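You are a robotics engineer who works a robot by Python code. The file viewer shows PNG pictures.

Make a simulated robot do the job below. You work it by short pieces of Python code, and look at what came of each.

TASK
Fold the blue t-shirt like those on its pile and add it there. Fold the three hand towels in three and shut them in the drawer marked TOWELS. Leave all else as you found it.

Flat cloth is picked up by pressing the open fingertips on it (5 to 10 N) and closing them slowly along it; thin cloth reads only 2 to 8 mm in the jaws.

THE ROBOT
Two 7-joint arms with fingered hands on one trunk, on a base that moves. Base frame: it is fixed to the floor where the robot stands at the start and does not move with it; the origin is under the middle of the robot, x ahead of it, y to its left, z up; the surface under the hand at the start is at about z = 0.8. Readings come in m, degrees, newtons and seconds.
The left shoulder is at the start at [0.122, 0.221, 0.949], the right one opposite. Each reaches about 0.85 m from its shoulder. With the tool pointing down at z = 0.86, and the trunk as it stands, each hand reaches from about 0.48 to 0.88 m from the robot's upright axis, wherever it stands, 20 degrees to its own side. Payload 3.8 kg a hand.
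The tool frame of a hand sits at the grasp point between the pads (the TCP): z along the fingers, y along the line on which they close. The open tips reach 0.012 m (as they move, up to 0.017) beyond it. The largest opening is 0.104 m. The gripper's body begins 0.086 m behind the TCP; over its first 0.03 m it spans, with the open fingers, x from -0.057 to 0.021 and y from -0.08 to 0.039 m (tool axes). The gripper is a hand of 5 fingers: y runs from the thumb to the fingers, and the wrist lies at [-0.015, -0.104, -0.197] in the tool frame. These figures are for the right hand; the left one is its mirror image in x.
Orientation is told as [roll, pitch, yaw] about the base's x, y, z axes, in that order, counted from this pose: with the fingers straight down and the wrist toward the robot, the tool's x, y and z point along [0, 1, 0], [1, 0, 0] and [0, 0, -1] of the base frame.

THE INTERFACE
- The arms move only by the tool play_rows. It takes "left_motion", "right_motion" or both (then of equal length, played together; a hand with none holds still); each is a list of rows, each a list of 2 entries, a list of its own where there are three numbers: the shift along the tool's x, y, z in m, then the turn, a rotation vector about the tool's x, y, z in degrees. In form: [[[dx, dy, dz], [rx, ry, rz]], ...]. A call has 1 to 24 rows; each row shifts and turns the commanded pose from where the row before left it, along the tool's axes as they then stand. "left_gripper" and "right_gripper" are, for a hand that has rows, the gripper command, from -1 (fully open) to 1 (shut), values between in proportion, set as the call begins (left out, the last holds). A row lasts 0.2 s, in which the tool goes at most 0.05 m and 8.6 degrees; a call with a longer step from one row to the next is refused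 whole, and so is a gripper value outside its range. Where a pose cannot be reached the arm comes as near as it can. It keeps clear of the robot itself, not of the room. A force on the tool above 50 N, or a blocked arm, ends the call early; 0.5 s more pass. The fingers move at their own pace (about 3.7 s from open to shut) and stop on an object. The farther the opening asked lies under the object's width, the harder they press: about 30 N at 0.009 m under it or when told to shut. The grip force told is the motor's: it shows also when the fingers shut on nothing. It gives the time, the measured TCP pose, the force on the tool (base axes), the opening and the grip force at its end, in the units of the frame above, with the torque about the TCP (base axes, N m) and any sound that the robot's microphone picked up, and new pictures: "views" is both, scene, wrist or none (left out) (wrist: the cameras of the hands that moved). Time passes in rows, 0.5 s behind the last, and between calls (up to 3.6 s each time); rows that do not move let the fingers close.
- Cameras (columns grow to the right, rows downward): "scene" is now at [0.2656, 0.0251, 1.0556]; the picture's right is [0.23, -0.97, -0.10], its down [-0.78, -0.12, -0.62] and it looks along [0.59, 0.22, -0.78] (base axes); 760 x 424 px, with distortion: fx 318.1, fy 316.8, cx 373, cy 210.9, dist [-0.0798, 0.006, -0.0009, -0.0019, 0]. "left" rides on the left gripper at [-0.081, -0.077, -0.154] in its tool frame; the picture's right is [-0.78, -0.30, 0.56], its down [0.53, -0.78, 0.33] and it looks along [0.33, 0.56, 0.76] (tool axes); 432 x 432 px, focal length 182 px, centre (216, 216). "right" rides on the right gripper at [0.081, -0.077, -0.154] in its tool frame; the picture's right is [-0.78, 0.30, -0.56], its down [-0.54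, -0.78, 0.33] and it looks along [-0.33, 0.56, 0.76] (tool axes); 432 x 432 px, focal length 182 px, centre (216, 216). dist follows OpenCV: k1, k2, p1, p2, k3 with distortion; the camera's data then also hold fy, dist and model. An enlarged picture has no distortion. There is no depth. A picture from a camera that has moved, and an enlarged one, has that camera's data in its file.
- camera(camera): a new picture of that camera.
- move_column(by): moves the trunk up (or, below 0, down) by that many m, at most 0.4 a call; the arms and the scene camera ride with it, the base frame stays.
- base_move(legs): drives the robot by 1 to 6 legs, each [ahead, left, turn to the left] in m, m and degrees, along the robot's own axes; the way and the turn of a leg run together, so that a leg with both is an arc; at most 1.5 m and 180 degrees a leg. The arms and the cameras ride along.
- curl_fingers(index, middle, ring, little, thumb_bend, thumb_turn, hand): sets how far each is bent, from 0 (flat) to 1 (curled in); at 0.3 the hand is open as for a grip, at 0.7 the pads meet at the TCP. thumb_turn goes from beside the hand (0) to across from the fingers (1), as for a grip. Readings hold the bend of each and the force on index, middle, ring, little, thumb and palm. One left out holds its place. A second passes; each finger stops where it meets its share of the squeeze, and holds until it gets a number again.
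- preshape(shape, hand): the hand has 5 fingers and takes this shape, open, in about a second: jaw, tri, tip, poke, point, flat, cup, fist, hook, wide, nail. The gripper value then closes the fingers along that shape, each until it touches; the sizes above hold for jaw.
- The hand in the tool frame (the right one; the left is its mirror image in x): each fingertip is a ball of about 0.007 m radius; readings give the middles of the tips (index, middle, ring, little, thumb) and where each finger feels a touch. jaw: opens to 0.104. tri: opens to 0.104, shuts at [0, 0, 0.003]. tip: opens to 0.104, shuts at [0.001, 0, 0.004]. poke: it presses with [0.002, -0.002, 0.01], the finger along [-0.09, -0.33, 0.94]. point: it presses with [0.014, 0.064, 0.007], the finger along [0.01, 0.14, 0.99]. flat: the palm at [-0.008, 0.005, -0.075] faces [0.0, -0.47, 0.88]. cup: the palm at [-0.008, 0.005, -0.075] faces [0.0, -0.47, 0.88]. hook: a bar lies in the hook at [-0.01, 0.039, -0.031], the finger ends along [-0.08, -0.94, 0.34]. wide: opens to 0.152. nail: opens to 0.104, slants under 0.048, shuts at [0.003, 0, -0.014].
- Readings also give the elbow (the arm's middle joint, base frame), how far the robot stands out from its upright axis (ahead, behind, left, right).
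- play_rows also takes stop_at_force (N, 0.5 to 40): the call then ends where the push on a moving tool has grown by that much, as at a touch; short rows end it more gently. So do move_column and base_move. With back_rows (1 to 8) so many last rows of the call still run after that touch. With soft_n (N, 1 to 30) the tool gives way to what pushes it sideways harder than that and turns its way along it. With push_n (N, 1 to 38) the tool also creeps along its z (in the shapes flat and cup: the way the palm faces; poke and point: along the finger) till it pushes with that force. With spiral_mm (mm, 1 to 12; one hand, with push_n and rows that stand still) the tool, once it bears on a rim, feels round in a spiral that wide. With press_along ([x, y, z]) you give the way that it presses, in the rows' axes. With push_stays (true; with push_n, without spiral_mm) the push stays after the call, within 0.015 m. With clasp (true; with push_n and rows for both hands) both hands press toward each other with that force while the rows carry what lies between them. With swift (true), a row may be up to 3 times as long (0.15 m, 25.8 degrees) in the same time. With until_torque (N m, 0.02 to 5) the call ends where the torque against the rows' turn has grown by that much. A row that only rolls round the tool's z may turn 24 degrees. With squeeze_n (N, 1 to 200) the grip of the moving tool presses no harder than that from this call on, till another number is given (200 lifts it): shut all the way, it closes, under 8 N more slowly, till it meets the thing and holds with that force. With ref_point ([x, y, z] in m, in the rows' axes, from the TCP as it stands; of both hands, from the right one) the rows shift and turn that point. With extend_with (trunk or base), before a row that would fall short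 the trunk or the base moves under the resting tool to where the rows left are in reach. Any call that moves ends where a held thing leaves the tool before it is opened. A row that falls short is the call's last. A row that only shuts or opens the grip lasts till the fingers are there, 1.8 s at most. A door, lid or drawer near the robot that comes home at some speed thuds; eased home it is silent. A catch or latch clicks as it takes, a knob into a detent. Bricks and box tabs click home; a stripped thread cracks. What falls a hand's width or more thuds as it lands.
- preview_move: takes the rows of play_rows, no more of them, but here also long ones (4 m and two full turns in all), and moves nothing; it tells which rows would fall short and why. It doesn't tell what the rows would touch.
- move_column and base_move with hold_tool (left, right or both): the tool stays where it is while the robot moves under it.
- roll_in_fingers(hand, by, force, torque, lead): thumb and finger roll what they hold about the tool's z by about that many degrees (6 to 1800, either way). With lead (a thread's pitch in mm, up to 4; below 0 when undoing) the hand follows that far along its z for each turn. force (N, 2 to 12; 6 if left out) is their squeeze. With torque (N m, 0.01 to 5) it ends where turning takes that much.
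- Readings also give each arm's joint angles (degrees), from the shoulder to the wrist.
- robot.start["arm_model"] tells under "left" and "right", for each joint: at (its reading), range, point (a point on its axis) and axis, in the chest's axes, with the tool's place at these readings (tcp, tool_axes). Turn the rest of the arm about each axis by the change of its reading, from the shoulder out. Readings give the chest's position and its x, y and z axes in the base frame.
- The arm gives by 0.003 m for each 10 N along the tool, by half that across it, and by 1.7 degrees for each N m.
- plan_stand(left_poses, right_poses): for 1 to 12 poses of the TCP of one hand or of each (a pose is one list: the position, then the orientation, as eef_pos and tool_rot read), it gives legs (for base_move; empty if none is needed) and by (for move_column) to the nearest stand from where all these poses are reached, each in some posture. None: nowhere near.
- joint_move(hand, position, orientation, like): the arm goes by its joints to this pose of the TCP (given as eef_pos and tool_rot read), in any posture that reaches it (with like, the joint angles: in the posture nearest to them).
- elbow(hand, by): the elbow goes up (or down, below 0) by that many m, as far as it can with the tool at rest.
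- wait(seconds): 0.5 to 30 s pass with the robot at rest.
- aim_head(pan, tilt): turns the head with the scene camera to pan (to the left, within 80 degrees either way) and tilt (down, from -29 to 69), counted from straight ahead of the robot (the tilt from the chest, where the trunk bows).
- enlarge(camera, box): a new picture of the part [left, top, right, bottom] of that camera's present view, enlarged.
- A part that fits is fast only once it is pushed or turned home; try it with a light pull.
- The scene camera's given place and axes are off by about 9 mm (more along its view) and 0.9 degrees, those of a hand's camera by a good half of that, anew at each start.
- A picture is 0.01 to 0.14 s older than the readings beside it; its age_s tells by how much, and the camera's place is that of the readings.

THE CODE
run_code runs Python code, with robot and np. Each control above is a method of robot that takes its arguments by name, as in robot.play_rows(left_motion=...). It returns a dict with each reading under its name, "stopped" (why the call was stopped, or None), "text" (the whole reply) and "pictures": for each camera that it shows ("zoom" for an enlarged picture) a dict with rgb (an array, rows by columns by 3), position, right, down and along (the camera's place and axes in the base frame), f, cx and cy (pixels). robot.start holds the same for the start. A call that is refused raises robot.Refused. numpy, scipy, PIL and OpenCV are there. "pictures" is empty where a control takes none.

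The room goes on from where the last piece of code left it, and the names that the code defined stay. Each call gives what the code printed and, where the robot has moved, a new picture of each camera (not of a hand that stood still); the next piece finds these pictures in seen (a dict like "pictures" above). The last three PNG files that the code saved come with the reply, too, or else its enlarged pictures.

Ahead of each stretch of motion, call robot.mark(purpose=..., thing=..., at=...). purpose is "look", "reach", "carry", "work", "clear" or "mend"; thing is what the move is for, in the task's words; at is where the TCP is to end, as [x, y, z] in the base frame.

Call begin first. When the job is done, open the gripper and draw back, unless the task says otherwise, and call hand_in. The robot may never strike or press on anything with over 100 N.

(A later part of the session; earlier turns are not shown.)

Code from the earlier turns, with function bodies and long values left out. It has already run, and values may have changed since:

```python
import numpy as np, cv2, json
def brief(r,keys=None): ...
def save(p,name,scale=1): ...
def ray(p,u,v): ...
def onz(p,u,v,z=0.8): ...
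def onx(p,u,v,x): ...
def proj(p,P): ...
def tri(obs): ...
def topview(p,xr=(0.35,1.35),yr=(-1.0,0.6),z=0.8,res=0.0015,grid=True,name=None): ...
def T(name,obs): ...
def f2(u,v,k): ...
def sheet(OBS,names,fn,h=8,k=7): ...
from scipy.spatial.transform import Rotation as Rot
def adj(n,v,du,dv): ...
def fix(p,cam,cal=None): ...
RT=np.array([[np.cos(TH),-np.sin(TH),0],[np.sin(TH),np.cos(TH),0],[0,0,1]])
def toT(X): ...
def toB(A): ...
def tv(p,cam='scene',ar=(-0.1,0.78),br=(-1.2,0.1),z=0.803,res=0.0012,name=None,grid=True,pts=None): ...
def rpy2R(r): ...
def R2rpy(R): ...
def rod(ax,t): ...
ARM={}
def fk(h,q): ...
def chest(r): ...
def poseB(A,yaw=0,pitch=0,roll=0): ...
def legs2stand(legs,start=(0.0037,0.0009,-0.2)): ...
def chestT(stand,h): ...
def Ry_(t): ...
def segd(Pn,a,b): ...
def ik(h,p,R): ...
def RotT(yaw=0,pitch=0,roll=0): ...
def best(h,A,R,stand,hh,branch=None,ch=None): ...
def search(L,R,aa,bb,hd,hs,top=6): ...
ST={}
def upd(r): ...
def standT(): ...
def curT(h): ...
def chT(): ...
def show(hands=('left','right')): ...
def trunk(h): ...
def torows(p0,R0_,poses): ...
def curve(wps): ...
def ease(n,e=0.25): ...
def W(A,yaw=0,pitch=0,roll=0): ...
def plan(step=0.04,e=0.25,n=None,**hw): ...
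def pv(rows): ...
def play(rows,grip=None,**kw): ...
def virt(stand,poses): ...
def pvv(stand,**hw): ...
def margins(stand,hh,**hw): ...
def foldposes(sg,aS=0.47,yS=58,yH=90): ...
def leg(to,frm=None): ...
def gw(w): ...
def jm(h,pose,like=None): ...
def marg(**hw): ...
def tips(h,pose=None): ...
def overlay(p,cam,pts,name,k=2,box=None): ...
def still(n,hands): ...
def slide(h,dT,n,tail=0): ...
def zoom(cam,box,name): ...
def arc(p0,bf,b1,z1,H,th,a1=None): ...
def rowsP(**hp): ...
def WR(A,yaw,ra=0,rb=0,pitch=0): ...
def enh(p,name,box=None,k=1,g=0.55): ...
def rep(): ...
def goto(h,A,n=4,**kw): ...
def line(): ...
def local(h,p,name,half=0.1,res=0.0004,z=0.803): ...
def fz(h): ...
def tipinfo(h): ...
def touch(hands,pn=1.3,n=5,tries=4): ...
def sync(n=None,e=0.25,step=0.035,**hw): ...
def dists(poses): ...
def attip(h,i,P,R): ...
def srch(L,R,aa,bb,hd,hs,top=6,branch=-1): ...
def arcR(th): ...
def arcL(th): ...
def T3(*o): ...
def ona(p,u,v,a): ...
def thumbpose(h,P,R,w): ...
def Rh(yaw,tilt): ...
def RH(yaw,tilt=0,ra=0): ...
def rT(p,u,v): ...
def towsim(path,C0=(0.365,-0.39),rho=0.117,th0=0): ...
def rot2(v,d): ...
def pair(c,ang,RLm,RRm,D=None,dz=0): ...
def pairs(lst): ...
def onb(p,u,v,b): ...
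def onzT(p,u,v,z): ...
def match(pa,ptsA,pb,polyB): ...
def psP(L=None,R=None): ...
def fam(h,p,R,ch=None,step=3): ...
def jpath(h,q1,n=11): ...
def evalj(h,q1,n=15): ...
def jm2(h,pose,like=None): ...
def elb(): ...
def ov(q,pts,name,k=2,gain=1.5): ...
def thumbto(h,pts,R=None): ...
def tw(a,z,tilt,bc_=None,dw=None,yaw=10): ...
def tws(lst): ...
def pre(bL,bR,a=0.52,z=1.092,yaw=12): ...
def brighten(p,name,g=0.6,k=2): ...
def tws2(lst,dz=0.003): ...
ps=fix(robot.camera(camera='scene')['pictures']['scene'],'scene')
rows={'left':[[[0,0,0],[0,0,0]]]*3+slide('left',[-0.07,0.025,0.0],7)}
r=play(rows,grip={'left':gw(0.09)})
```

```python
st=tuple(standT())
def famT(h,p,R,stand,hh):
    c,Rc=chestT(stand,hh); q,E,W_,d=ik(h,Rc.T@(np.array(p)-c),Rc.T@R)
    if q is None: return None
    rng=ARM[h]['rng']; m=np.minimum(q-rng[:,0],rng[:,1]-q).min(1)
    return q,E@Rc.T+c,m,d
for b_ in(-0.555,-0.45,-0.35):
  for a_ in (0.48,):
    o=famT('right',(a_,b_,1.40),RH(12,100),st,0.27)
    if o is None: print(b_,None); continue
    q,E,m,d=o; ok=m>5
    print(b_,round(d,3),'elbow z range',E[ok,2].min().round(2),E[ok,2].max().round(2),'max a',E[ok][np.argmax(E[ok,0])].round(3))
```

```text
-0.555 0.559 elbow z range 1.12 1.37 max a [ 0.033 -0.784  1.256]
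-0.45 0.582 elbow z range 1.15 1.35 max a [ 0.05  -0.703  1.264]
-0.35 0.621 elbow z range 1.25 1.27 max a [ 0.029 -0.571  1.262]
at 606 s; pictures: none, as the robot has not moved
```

```python
def erange(h,p,R,hh,br=None,stand=None):
    o=famT(h,p,R,stand or tuple(standT()),hh)
    if o is None: return None
    q,E,m,d=o; ok=m>3
    if br is not None: ok&=np.sign(q[:,5])==br
    if not ok.any(): return 'none',d
    lo=E[ok][np.argmin(E[ok,2])]; fw=E[ok][np.argmax(E[ok,0])]
    return round(float(d),3),'low',lo.round(2).tolist(),'fwd',fw.round(2).tolist(),'best m',round(float(m[ok].max()))
for hh,z in((0.15,1.30),(0.27,1.42)):
  for a_,b_,yw in((0.45,-0.45,20),(0.42,-0.38,25),(0.38,-0.33,30),(0.36,-0.36,30)):
    print(hh,a_,b_,erange('right',(a_,b_,z),RH(yw,100),hh))
print('left',erange('left',(0.42,-0.13,1.30),RH(-5,100),0.15),erange('left',(0.42,-0.13,1.42),RH(-5,100),0.27))
for b_ in(-0.62,-0.68,-0.74):
  for ra in(-50,-70,-90):
    for yw in(0,-25):
      R=Rot.from_euler('z',yw,degrees=True).as_matrix()@RH(0,0,ra)
      bb=best('left',(0.08,b_,1.07),R,st,0.27)
      print(b_,ra,yw,round(float(bb[0])),bb[1][0] if bb[1] else None,np.round(bb[1][1],2) if bb[1] else None)
```

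```text
0.15 0.45 -0.45 (0.525, 'low', [0.03, -0.61, 0.98], 'fwd', [0.07, -0.76, 1.11], 'best m', 46)
0.15 0.42 -0.38 (0.524, 'low', [0.02, -0.58, 0.98], 'fwd', [0.08, -0.74, 1.13], 'best m', 40)
0.15 0.38 -0.33 (0.513, 'low', [0.01, -0.58, 0.97], 'fwd', [0.08, -0.72, 1.13], 'best m', 37)
0.15 0.36 -0.36 (0.481, 'low', [-0.01, -0.58, 0.95], 'fwd', [0.07, -0.76, 1.12], 'best m', 43)
0.27 0.45 -0.45 (0.556, 'low', [0.01, -0.61, 1.13], 'fwd', [0.04, -0.74, 1.25], 'best m', 41)
0.27 0.42 -0.38 (0.553, 'low', [-0.0, -0.58, 1.13], 'fwd', [0.05, -0.71, 1.25], 'best m', 35)
0.27 0.38 -0.33 (0.54, 'low', [-0.01, -0.58, 1.12], 'fwd', [0.05, -0.7, 1.26], 'best m', 33)
0.27 0.36 -0.36 (0.509, 'low', [-0.03, -0.58, 1.09], 'fwd', [0.05, -0.74, 1.26], 'best m', 41)
left (0.481, 'low', [0.01, -0.18, 0.95], 'fwd', [0.05, -0.32, 1.02], 'best m', 54) (0.511, 'low', [-0.01, -0.17, 1.09], 'fwd', [0.02, -0.32, 1.17], 'best m', 63)
-0.62 -50 0 22 [ 19.   8. -51. 130.   6. -75.  79.] [-0.14 -0.23  0.99]
-0.62 -50 -25 35 [ 31.  15. -46. 120.  44. -66.  56.] [-0.09 -0.19  1.02]
-0.62 -70 0 22 [  7.  14. -47. 129.  11. -48.  82.] [-0.2  -0.19  0.97]
-0.62 -70 -25 41 [ 23.  20. -44. 117.  61. -46.  50.] [-0.12 -0.16  1.01]
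-0.62 -90 0 32 [ 14.  26. -58. 122. -15. -19. 128.] [-0.17 -0.13  1.  ]
-0.62 -90 -25 51 [ 31.  30. -59. 110. 105. -19.  25.] [-0.11 -0.12  1.03]
-0.68 -50 0 33 [ 54.  12. -76. 120.  13. -71. 114.] [-0.01 -0.21  1.08]
-0.68 -50 -25 44 [ 80.  21. -91. 112.  46. -36. 100.] [ 0.03 -0.16  1.2 ]
-0.68 -70 0 34 [ 48.  21. -80. 121.  -5. -49. 134.] [-0.04 -0.17  1.07]
-0.68 -70 -25 49 [ 67.  26. -88. 110.  39. -16. 105.] [ 0.   -0.14  1.14]
-0.68 -90 0 28 [ 22.  17. -66. 115. -27. -24. 140.] [-0.14 -0.18  1.  ]
-0.68 -90 -25 48 [  58.   25.  -89.  103. -113.   -6. -100.] [-0.02 -0.14  1.1 ]
-0.74 -50 0 26 [ 73.   3. -90. 109.  18. -67. 132.] [ 0.03 -0.26  1.16]
-0.74 -50 -25 32 [ 77.   9. -89. 102.  44. -39.  99.] [ 0.04 -0.22  1.18]
-0.74 -70 0 32 [ 51.   9. -83. 111.  -7. -51. 137.] [-0.02 -0.22  1.07]
-0.74 -70 -25 37 [ 69.  14. -90. 101.  31. -18. 114.] [ 0.02 -0.2   1.14]
-0.74 -90 0 25 [ 27.   7. -72. 105. -33. -27. 147.] [-0.11 -0.23  1.  ]
-0.74 -90 -25 37 [  60.   14.  -91.   94.  -87.   -8. -125.] [ 0.   -0.2   1.11]
at 606 s; pictures: none, as the robot has not moved
```

```python
robot.mark(purpose='mend',thing='blue t-shirt',at=list(toB(np.array([0.06,-0.76,1.06]))))
r=upd(robot.move_column(by=0.10)); print(elb(),r['stopped'])
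r=upd(robot.elbow(hand='right',by=1.22-elb()['right'][2])); show(); print(elb())
r=upd(robot.aim_head(pan=-45,tilt=50))
ps=fix(r['pictures']['scene'],'scene'); brighten(ps,'s.png',0.75,2)
```

```text
{'left': array([ 0.02 , -0.137,  1.14 ]), 'right': array([ 0.031, -0.699,  1.112])} None
stopped: None | t 610.8 | stand [-0.262 -0.463  0.3  ] trunk [-0.312, 0.145]
left: p [ 0.4505 -0.3464  1.3894] rpy [179.6 -76.3 168.4] F [ 3.  -0.4  1.4] w 0.0911 grip 0.0 ff [0.1, 0.0, 0.0, 0.1, 0.1, 0.1] elbow [ 0.02 -0.14  1.14] q [68, 26, -48, 75, -96, -35, 140]
right: p [ 0.4803 -0.5554  1.3943] rpy [-179.9  -78.8 -168.8] F [-0.6 -1.2 -1.1] w 0.0 grip 17.3 ff [0.0, 0.0, 0.0, 0.0, 0.0, 0.0] elbow [ 0.04 -0.79  1.22] q [88, 26, -77, 66, 106, 47, -39]
{'left': array([ 0.021, -0.137,  1.14 ]), 'right': array([ 0.041, -0.786,  1.218])}
at 613 s; pictures: scene, right, left, s.png
```

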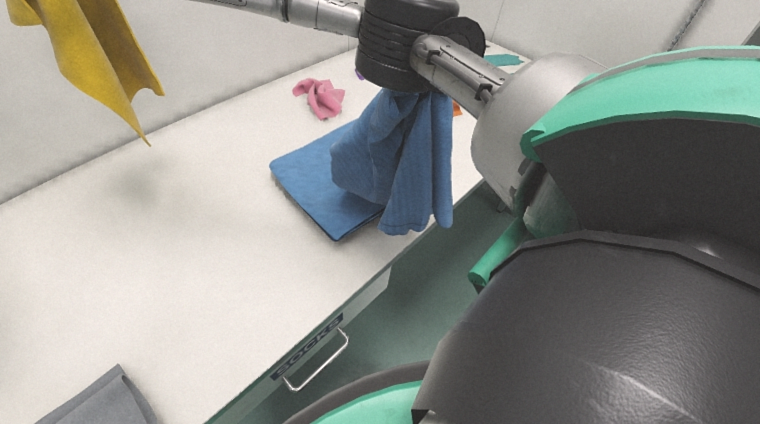

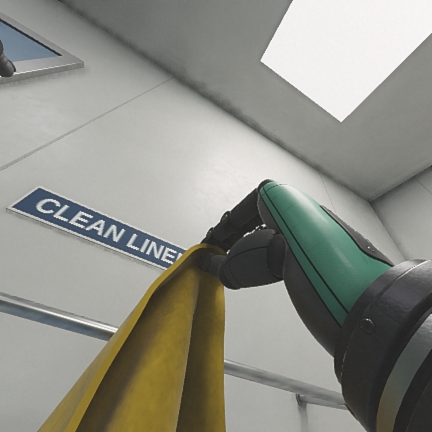

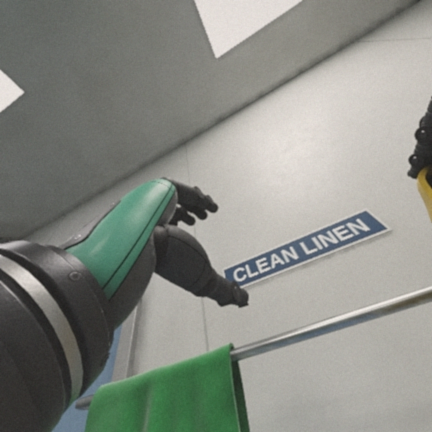

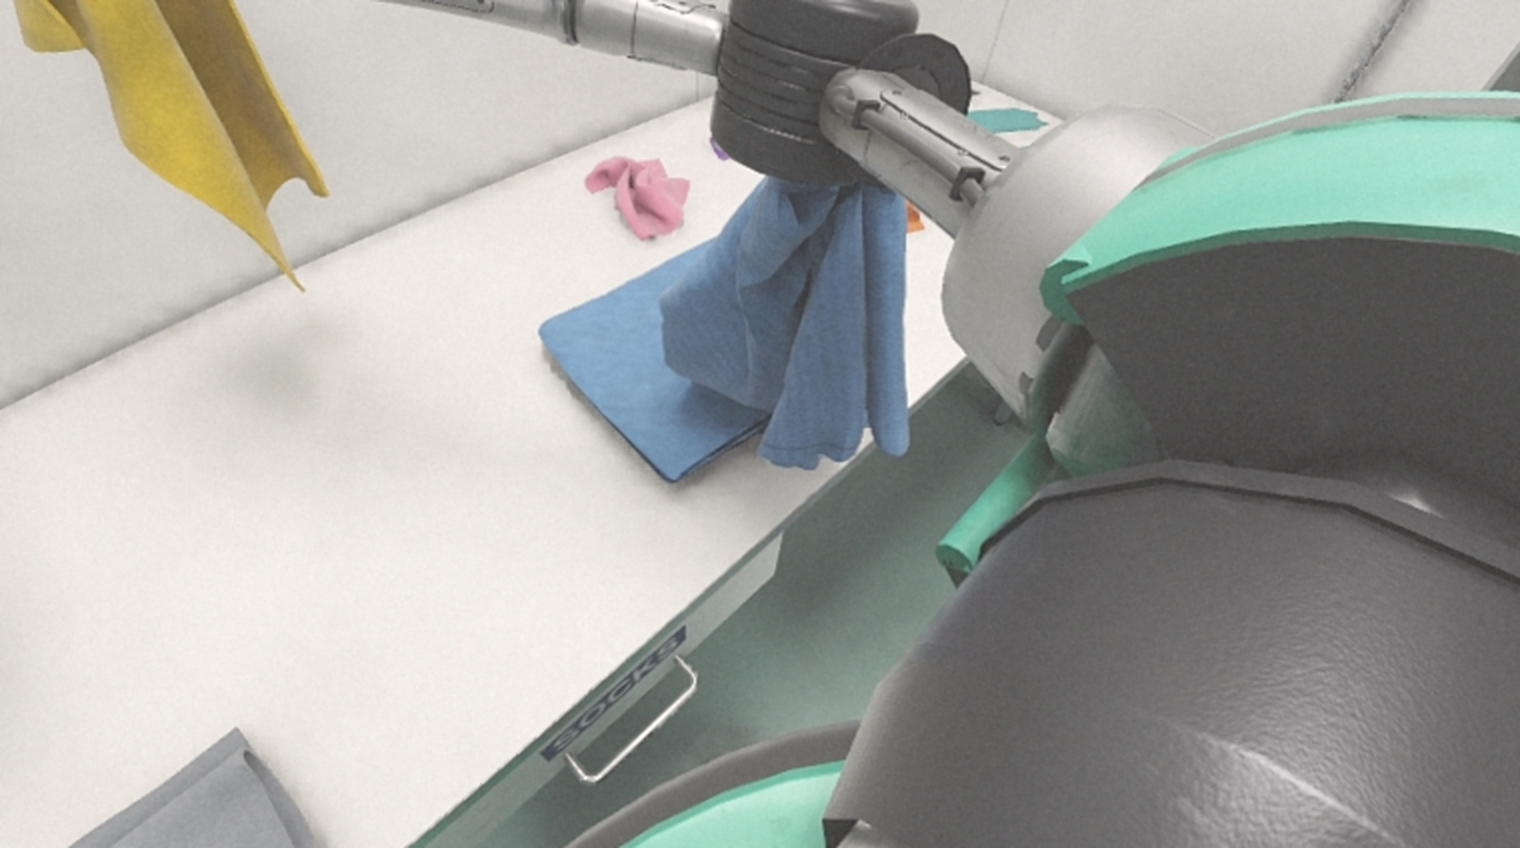

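```python
def Rz(a): return Rot.from_euler('z',a,degrees=True).as_matrix()
L=[(np.array([0.36,-0.33,1.20]),Rz(-22)@RH(0,62,-15)),(np.array([0.22,-0.43,1.05]),Rz(-30)@RH(0,22,-50)),(np.array([0.11,-0.60,1.00]),Rz(-22)@RH(0,0,-80))]
st=tuple(standT())
for p,R in L: print(erange('left',p,R,0.25,-1),erange('left',p,R,0.25,1), np.round(R[:,2],2))
rows,poses=sync(step=0.035,left=L); print(len(rows['left']))
t=pv(rows)['text']; print(t[:600])
```

```text
(0.402, 'low', [-0.09, -0.24, 0.99], 'fwd', [-0.06, -0.05, 1.37], 'best m', 33) (0.402, 'low', [-0.09, -0.25, 0.99], 'fwd', [-0.05, -0.07, 1.39], 'best m', 17) [ 0.77 -0.44 -0.45]
(0.389, 'low', [-0.15, -0.24, 0.96], 'fwd', [-0.03, -0.07, 1.36], 'best m', 30) (0.389, 'low', [-0.15, -0.24, 0.96], 'fwd', [-0.03, -0.07, 1.36], 'best m', 30) [-0.03 -0.8  -0.6 ]
(0.418, 'low', [-0.21, -0.26, 0.95], 'fwd', [0.04, -0.17, 1.27], 'best m', 37) (0.418, 'low', [-0.21, -0.26, 0.95], 'fwd', [0.04, -0.17, 1.27], 'best m', 37) [-0.37 -0.91 -0.17]
21
every row is in reach
left fingertips at the last pose, as now bent (base frame): [[0.658, -0.385, 1.004], [0.658, -0.382, 0.987], [0.66, -0.376, 0.971], [0.664, -0.358, 0.959], [0.555, -0.362, 0.998]]
at 617 s; pictures: scene
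```

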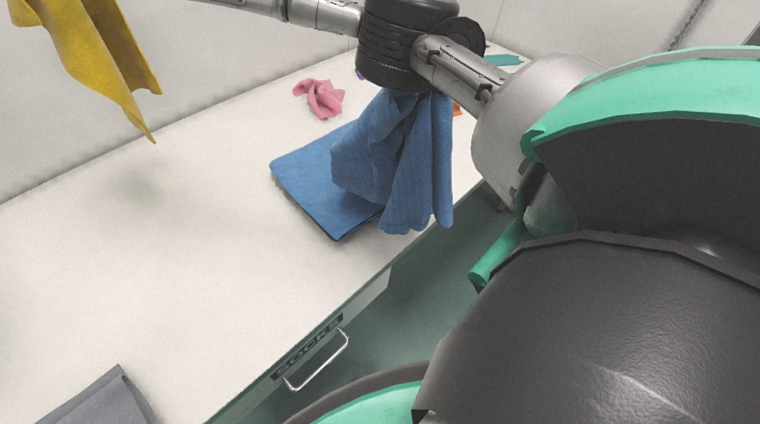

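```python
r=play(rows,grip={'left':-1}); show(); print(elb())
pl=fix(robot.camera(camera='left')['pictures']['left'],'left'); brighten(pl,'l.png',0.65,2.5)
```

```text
stopped: None | t 623.2 | stand [-0.262 -0.463  0.3  ] trunk [-0.312, 0.145]
left: p [ 0.1115 -0.6003  0.9993] rpy [-79.7  -0.1 -22. ] F [ 5.4 -4.4 -0.2] w 0.101 grip 0.0 ff [0.0, 0.0, 0.0, 0.0, 0.0, 0.0] elbow [-0.02 -0.08  1.11] q [63, 39, -94, 108, 52, 6, 90]
right: p [ 0.4794 -0.5546  1.3951] rpy [-179.7  -78.8 -169. ] F [-0.9 -1.3 -1.1] w 0.0 grip 17.8 ff [0.0, 0.1, 0.1, 0.0, 0.0, 0.0] elbow [ 0.04 -0.79  1.22] q [88, 26, -77, 66, 106, 47, -39]
{'left': array([-0.024, -0.082,  1.111]), 'right': array([ 0.041, -0.787,  1.217])}
at 624 s; pictures: scene, left, l.png
```

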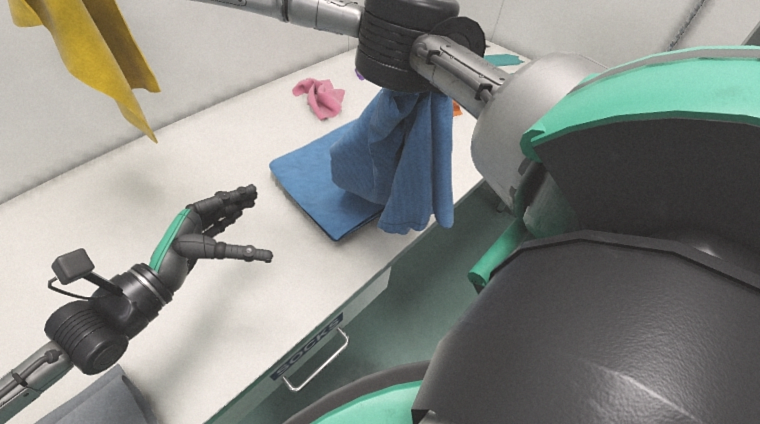

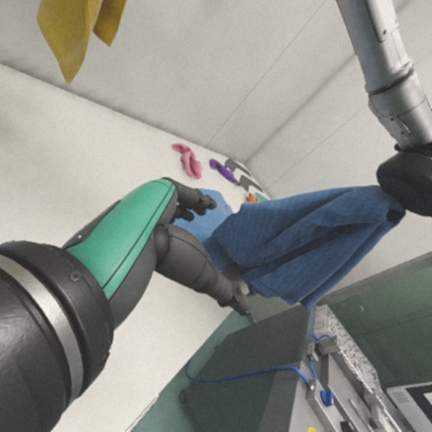

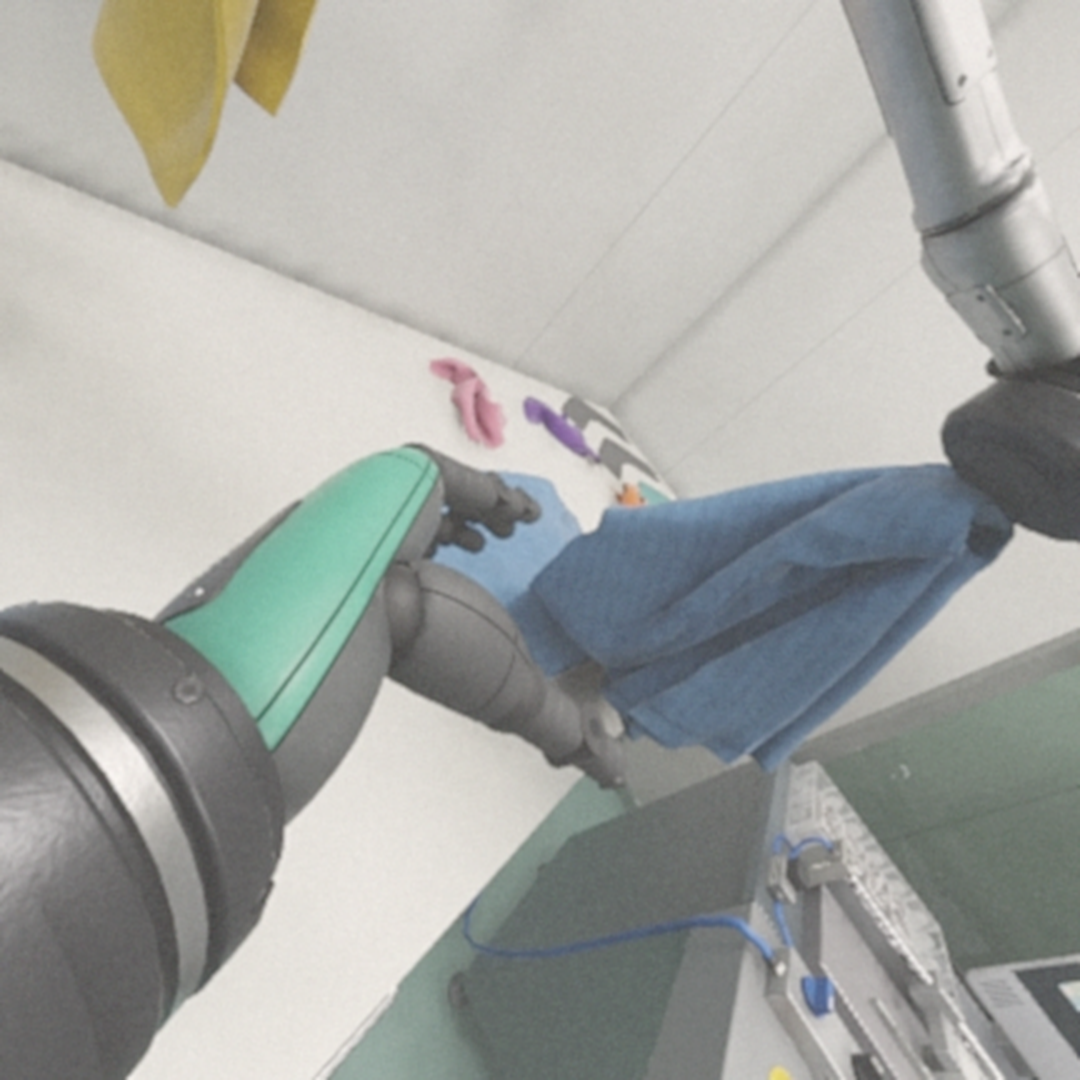

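```python
zl=fix(zoom('left',(340,140,432,250),'l.png'),'left'); brighten(zl,'l.png',0.5,2.5)
zl2=fix(zoom('left',(200,130,432,340),'l2.png'),'left'); brighten(zl2,'l2.png',0.6,2.5)
zs=fix(zoom('scene',(310,50,490,250),'s.png'),'scene'); brighten(zs,'s.png',0.6,1.6)
```

```text
at 625 s; pictures: l.png, l2.png, s.png
```

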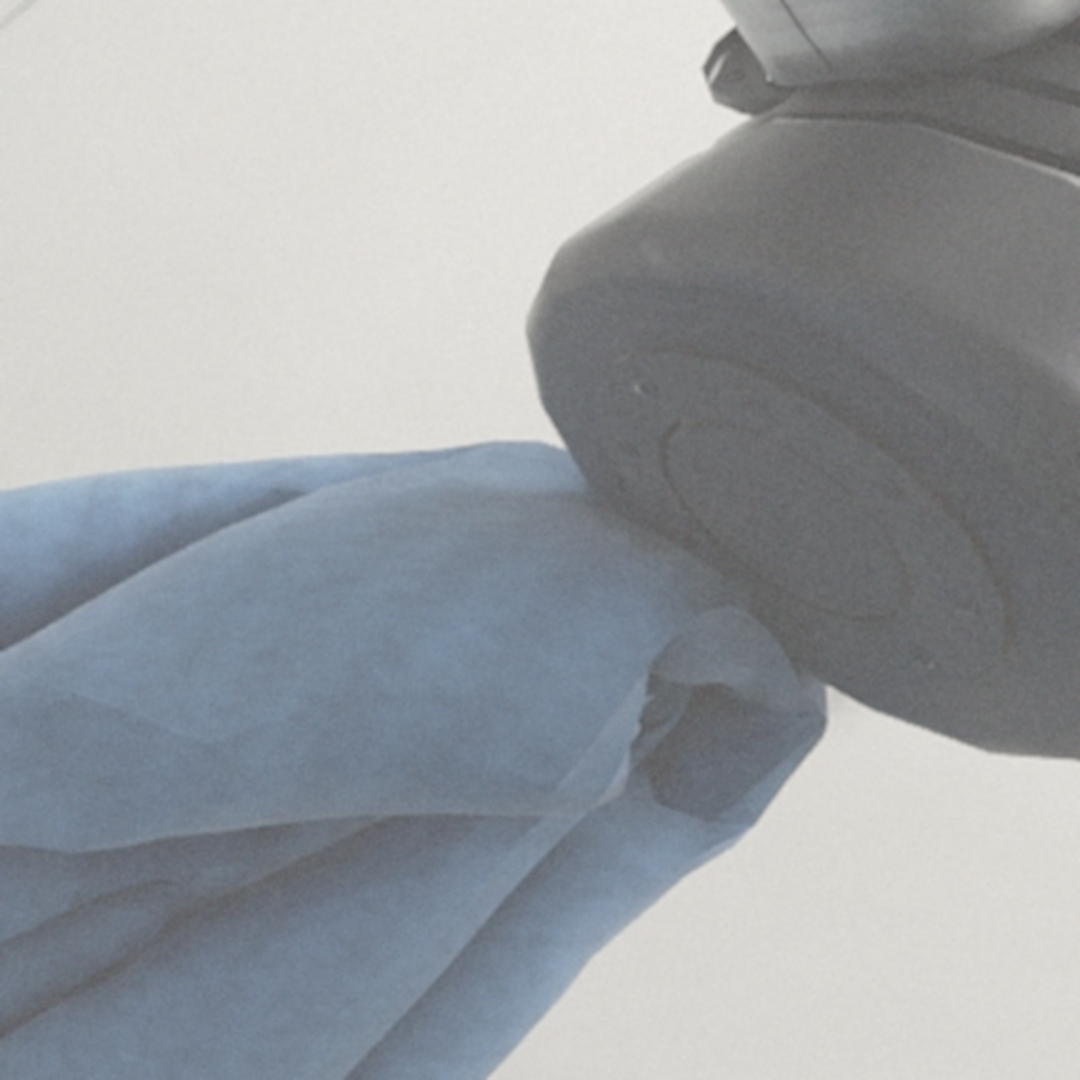

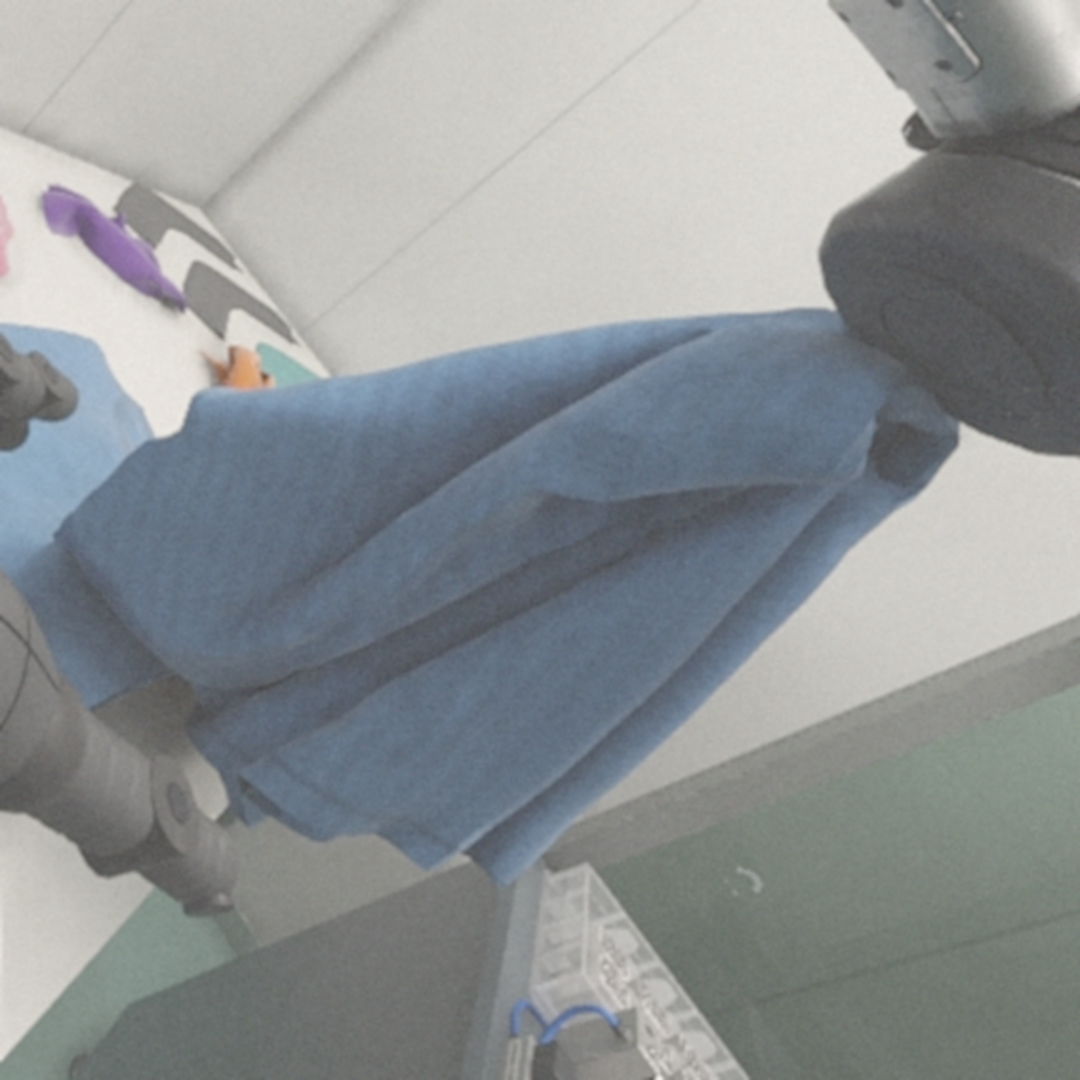

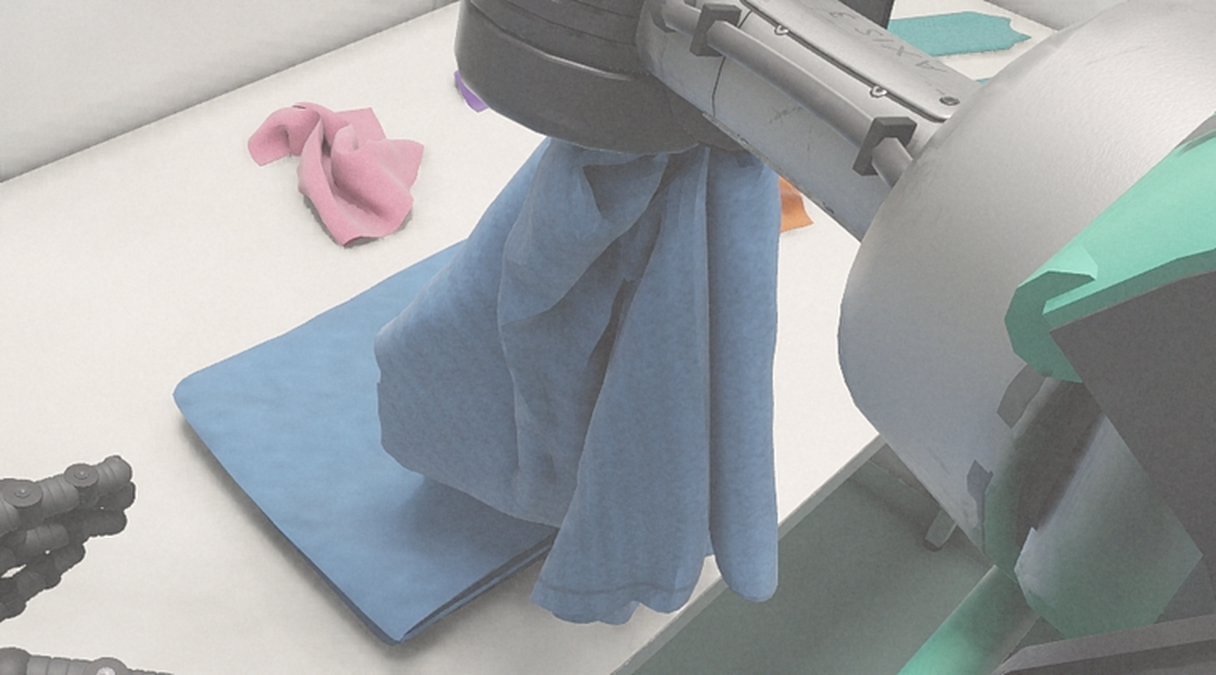

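```python
def Pl(u,v): return (zl2,u/2.5,v/2.5)
def Ps(u,v): return (zs,u/1.6,v/1.6)
print('hem corner',T3(Pl(243,775),Ps(533,600)))
print('hem 2',T3(Pl(432,868),Ps(672,612)))
print('hem 3',T3(Pl(505,885),Ps(762,600)))
print('far corner',T3(Pl(55,537),Ps(383,447)),T3(Pl(200,395),Ps(376,340)))
print('crease',T3(Pl(600,497),Ps(535,315)),T3(Pl(860,475),Ps(665,165)),T3(Pl(860,475),Ps(615,232)))
for u,v in[(955,430),(830,312),(700,325),(880,520),(780,620),(640,770),(500,350)]: print((u,v),[onb(zl2,u/2.5,v/2.5,b) for b in(-0.80,-0.84,-0.88)])
```

```text
hem corner (array([ 0.0307, -0.7694,  0.8967]), [0.0015, 0.0015])
hem 2 (array([-0.0384, -0.7953,  0.9325]), [0.0008, 0.0008])
hem 3 (array([-0.0672, -0.8293,  0.9401]), [0.0008, 0.0008])
far corner (array([ 0.1728, -0.7869,  0.8786]), [0.0086, 0.0086]) (array([ 0.1733, -0.785 ,  0.9768]), [0.0001, 0.0001])
crease (array([ 0.0528, -0.7765,  1.0733]), [0.0007, 0.0007]) (array([ 0.0192, -0.8087,  1.1391]), [0.0077, 0.0077]) (array([ 0.0199, -0.7789,  1.1312]), [0.0006, 0.0006])
(955, 430) [array([ 0.0141, -0.8   ,  1.1582]), array([ 0.0063, -0.84  ,  1.1647]), array([-0.0014, -0.88  ,  1.1712])]
(830, 312) [array([ 0.062 , -0.8   ,  1.1576]), array([ 0.0596, -0.84  ,  1.164 ]), array([ 0.0573, -0.88  ,  1.1704])]
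(700, 325) [array([ 0.0808, -0.8   ,  1.1299]), array([ 0.0805, -0.84  ,  1.1332]), array([ 0.0802, -0.88  ,  1.1366])]
(880, 520) [array([ 0.0012, -0.8   ,  1.1282]), array([-0.008 , -0.84  ,  1.1314]), array([-0.0171, -0.88  ,  1.1345])]
(780, 620) [array([-0.0122, -0.8   ,  1.0881]), array([-0.0229, -0.84  ,  1.0868]), array([-0.0335, -0.88  ,  1.0855])]
(640, 770) [array([-0.0368, -0.8   ,  1.0216]), array([-0.0502, -0.84  ,  1.0128]), array([-0.0635, -0.88  ,  1.0041])]
(500, 350) [array([ 0.1136, -0.8   ,  1.0781]), array([ 0.117 , -0.84  ,  1.0757]), array([ 0.1204, -0.88  ,  1.0733])]
at 625 s; pictures: none, as the robot has not moved
```

```python
Rg=Rz(-12)@RH(0,0,-90)
L=[(np.array([0.072,-0.70,1.07]),Rz(-16)@RH(0,0,-87)),(np.array([0.04,-0.818,1.097]),Rg)]
for p,R in L: print(erange('left',p,R,0.25,-1),erange('left',p,R,0.25,1), np.round(R[:,2],2))
rows,poses=sync(step=0.022,left=L); print(len(rows['left']))
t=pv(rows)['text']; print(t[:600]); print(np.round(tips('left',L[-1]),3))
```

```text
(0.399, 'low', [-0.2, -0.27, 0.95], 'fwd', [0.05, -0.22, 1.26], 'best m', 33) (0.399, 'low', [-0.2, -0.27, 0.95], 'fwd', [0.05, -0.22, 1.26], 'best m', 31) [-0.28 -0.96 -0.05]
(0.452, 'low', [-0.18, -0.34, 0.97], 'fwd', [0.04, -0.31, 1.21], 'best m', 21) (0.452, 'low', [-0.2, -0.35, 0.97], 'fwd', [0.04, -0.31, 1.21], 'best m', 15) [-0.21 -0.98 -0.  ]
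12
every row is in reach
left fingertips at the last pose, as now bent (base frame): [[0.633, -0.601, 1.103], [0.635, -0.602, 1.086], [0.635, -0.598, 1.069], [0.634, -0.579, 1.054], [0.516, -0.597, 1.097]]
[[ 0.094 -0.833  1.102]
 [ 0.096 -0.834  1.086]
 [ 0.098 -0.831  1.068]
 [ 0.1   -0.811  1.054]
 [-0.019 -0.807  1.097]]
at 625 s; pictures: scene
```

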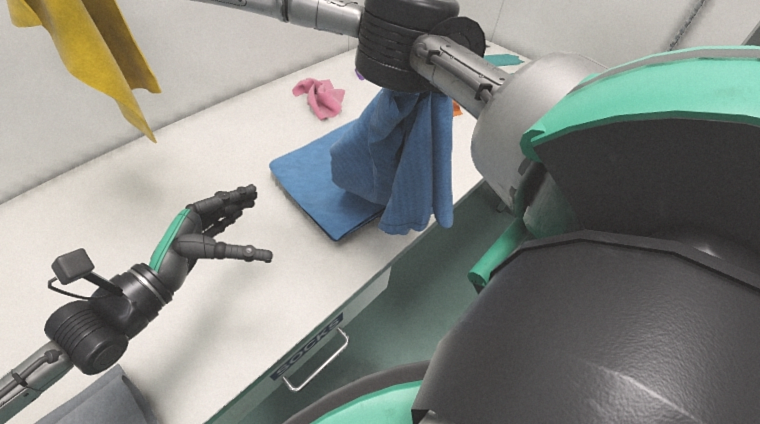

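```python
L=[(np.array([0.072,-0.70,1.075]),Rz(-16)@RH(0,0,-87)),(np.array([0.043,-0.828,1.10]),Rg)]
rows,poses=sync(step=0.02,left=L)
t=pv(rows)['text']; print(t[:100])
if t.startswith('every row'):
    robot.mark(purpose='mend',thing='blue t-shirt',at=list(toB(L[-1][0])))
    r=play(rows); show(); 
    pl=fix(robot.camera(camera='left')['pictures']['left'],'left'); brighten(pl,'l.png',0.55,2.5)
    zs=fix(zoom('scene',(280,20,500,250),'s.png'),'scene'); brighten(zs,'s.png',0.6,1.6)
```

```text
every row is in reach
left fingertips at the last pose, as now bent (base frame): [[0.638, -0.61, 1.
stopped: None | t 628.1 | stand [-0.262 -0.463  0.3  ] trunk [-0.312, 0.145]
left: p [ 0.043  -0.8278  1.1002] rpy [-90.1   0.  -12. ] F [ 5.8 -4.2 -0.5] w 0.101 grip 0.1 ff [0.0, 0.0, 0.0, 0.0, 0.0, 0.0] elbow [-0.12 -0.32  0.98] q [24, -10, -66, 97, 0, -25, 104]
right: p [ 0.4791 -0.5551  1.395 ] rpy [-179.7  -78.8 -169. ] F [-1.  -1.2 -1. ] w 0.0 grip 17.6 ff [0.0, 0.0, 0.0, 0.0, 0.0, 0.0] elbow [ 0.04 -0.79  1.22] q [88, 26, -77, 66, 106, 47, -39]
at 629 s; pictures: scene, left, l.png, s.png
```

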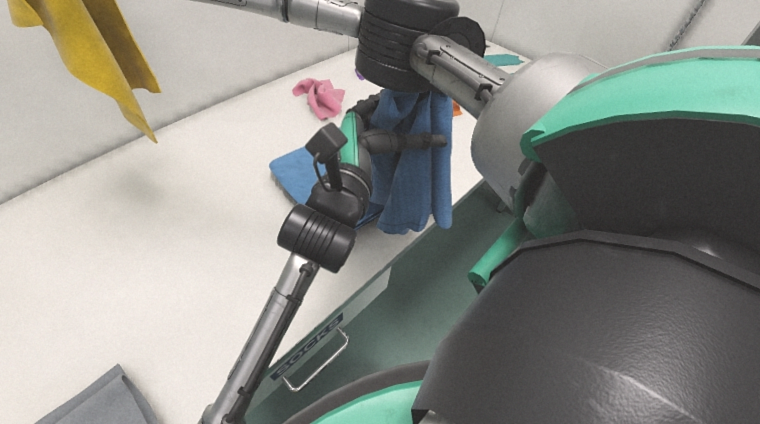

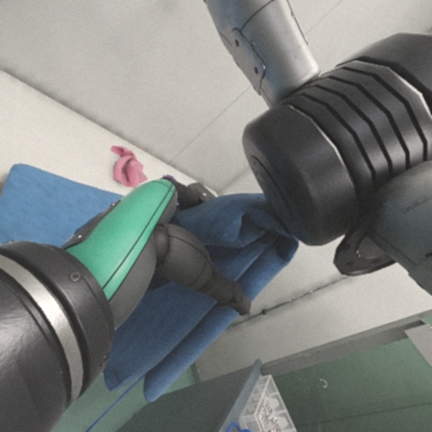

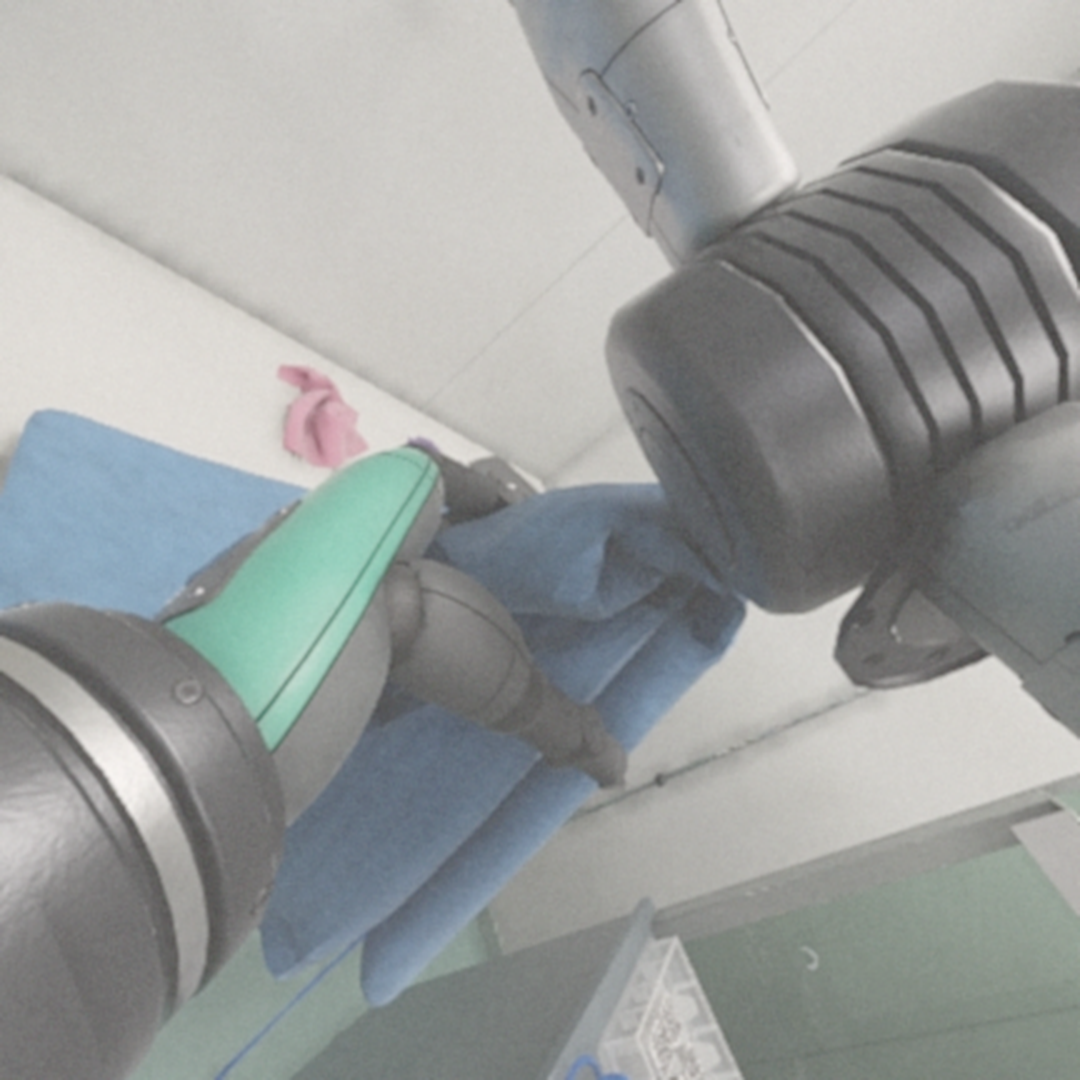

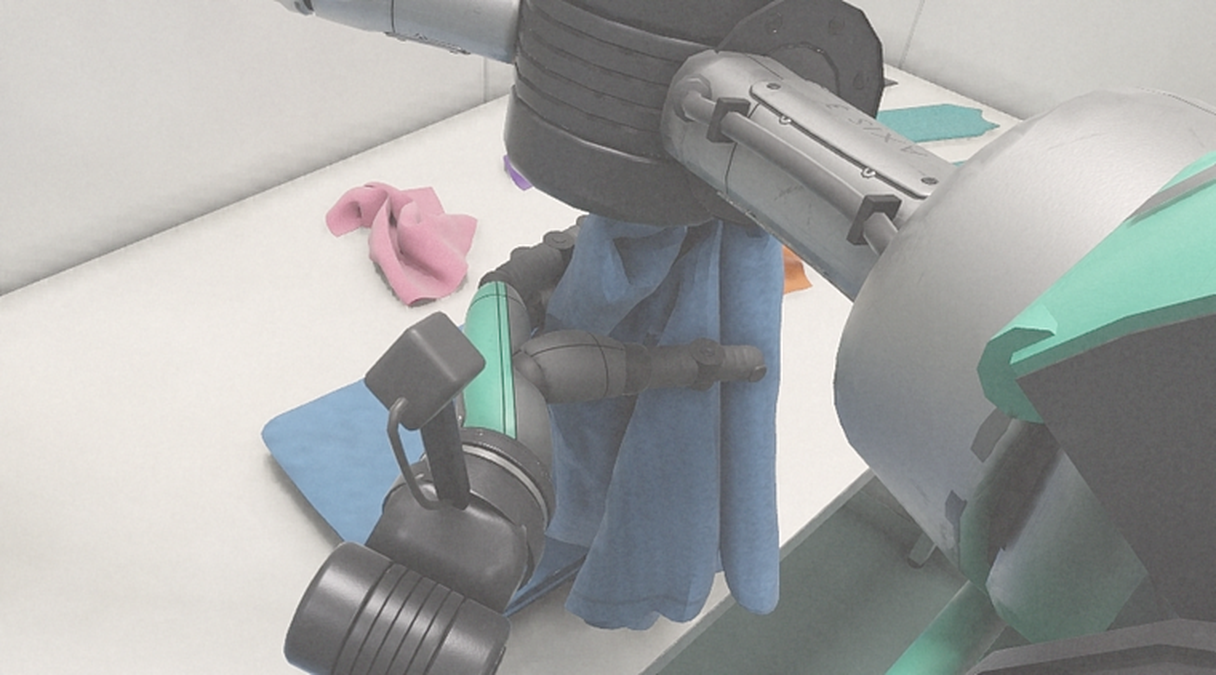

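```python
r=play(still(20,['left']),grip={'left':1},squeeze_n=28); show(('left',)); print(ST['left_bend'])
F0=np.array(ST['left_contact_force'])
r=play({'left':slide('left',[0.005,0.01,-0.06],10)},stop_at_force=12); show(); print('dF',np.round(RT.T@(np.array(ST['left_contact_force'])-F0),1))
pl=fix(robot.camera(camera='left')['pictures']['left'],'left'); brighten(pl,'l.png',0.55,2.5)
zs=fix(zoom('scene',(280,20,500,250),'s.png'),'scene'); brighten(zs,'s.png',0.6,1.6)
```

```text
stopped: None | t 637.3 | stand [-0.262 -0.463  0.3  ] trunk [-0.312, 0.145]
left: p [ 0.0431 -0.8275  1.1006] rpy [-90.1  -0.2 -12. ] F [ 4.9 -3.8  1.1] w 0.0236 grip 28.1 ff [0.0, 0.1, 0.0, 0.1, 0.1, 0.0] elbow [-0.12 -0.32  0.98] q [24, -10, -66, 97, 0, -25, 104]
[0.46, 0.69, 0.59, 0.6, 0.77, 1.0]
stopped: None | t 640.2 | stand [-0.262 -0.463  0.3  ] trunk [-0.312, 0.145]
left: p [ 0.0483 -0.817   1.0394] rpy [-90.1  -0.1 -12. ] F [ 6.  -4.4 -0.2] w 0.0231 grip 28.2 ff [0.0, 0.0, 0.1, 0.1, 0.1, 0.1] elbow [-0.11 -0.29  0.98] q [27, -4, -71, 92, -17, -16, 127]
right: p [ 0.4793 -0.5548  1.395 ] rpy [-179.6  -78.8 -169. ] F [-1.1 -1.4 -1. ] w 0.0 grip 17.9 ff [0.0, 0.0, 0.1, 0.0, 0.0, 0.0] elbow [ 0.04 -0.79  1.22] q [88, 26, -77, 66, 106, 47, -39]
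dF [ 1.1 -0.6 -1.3]
at 641 s; pictures: scene, left, l.png, s.png
```

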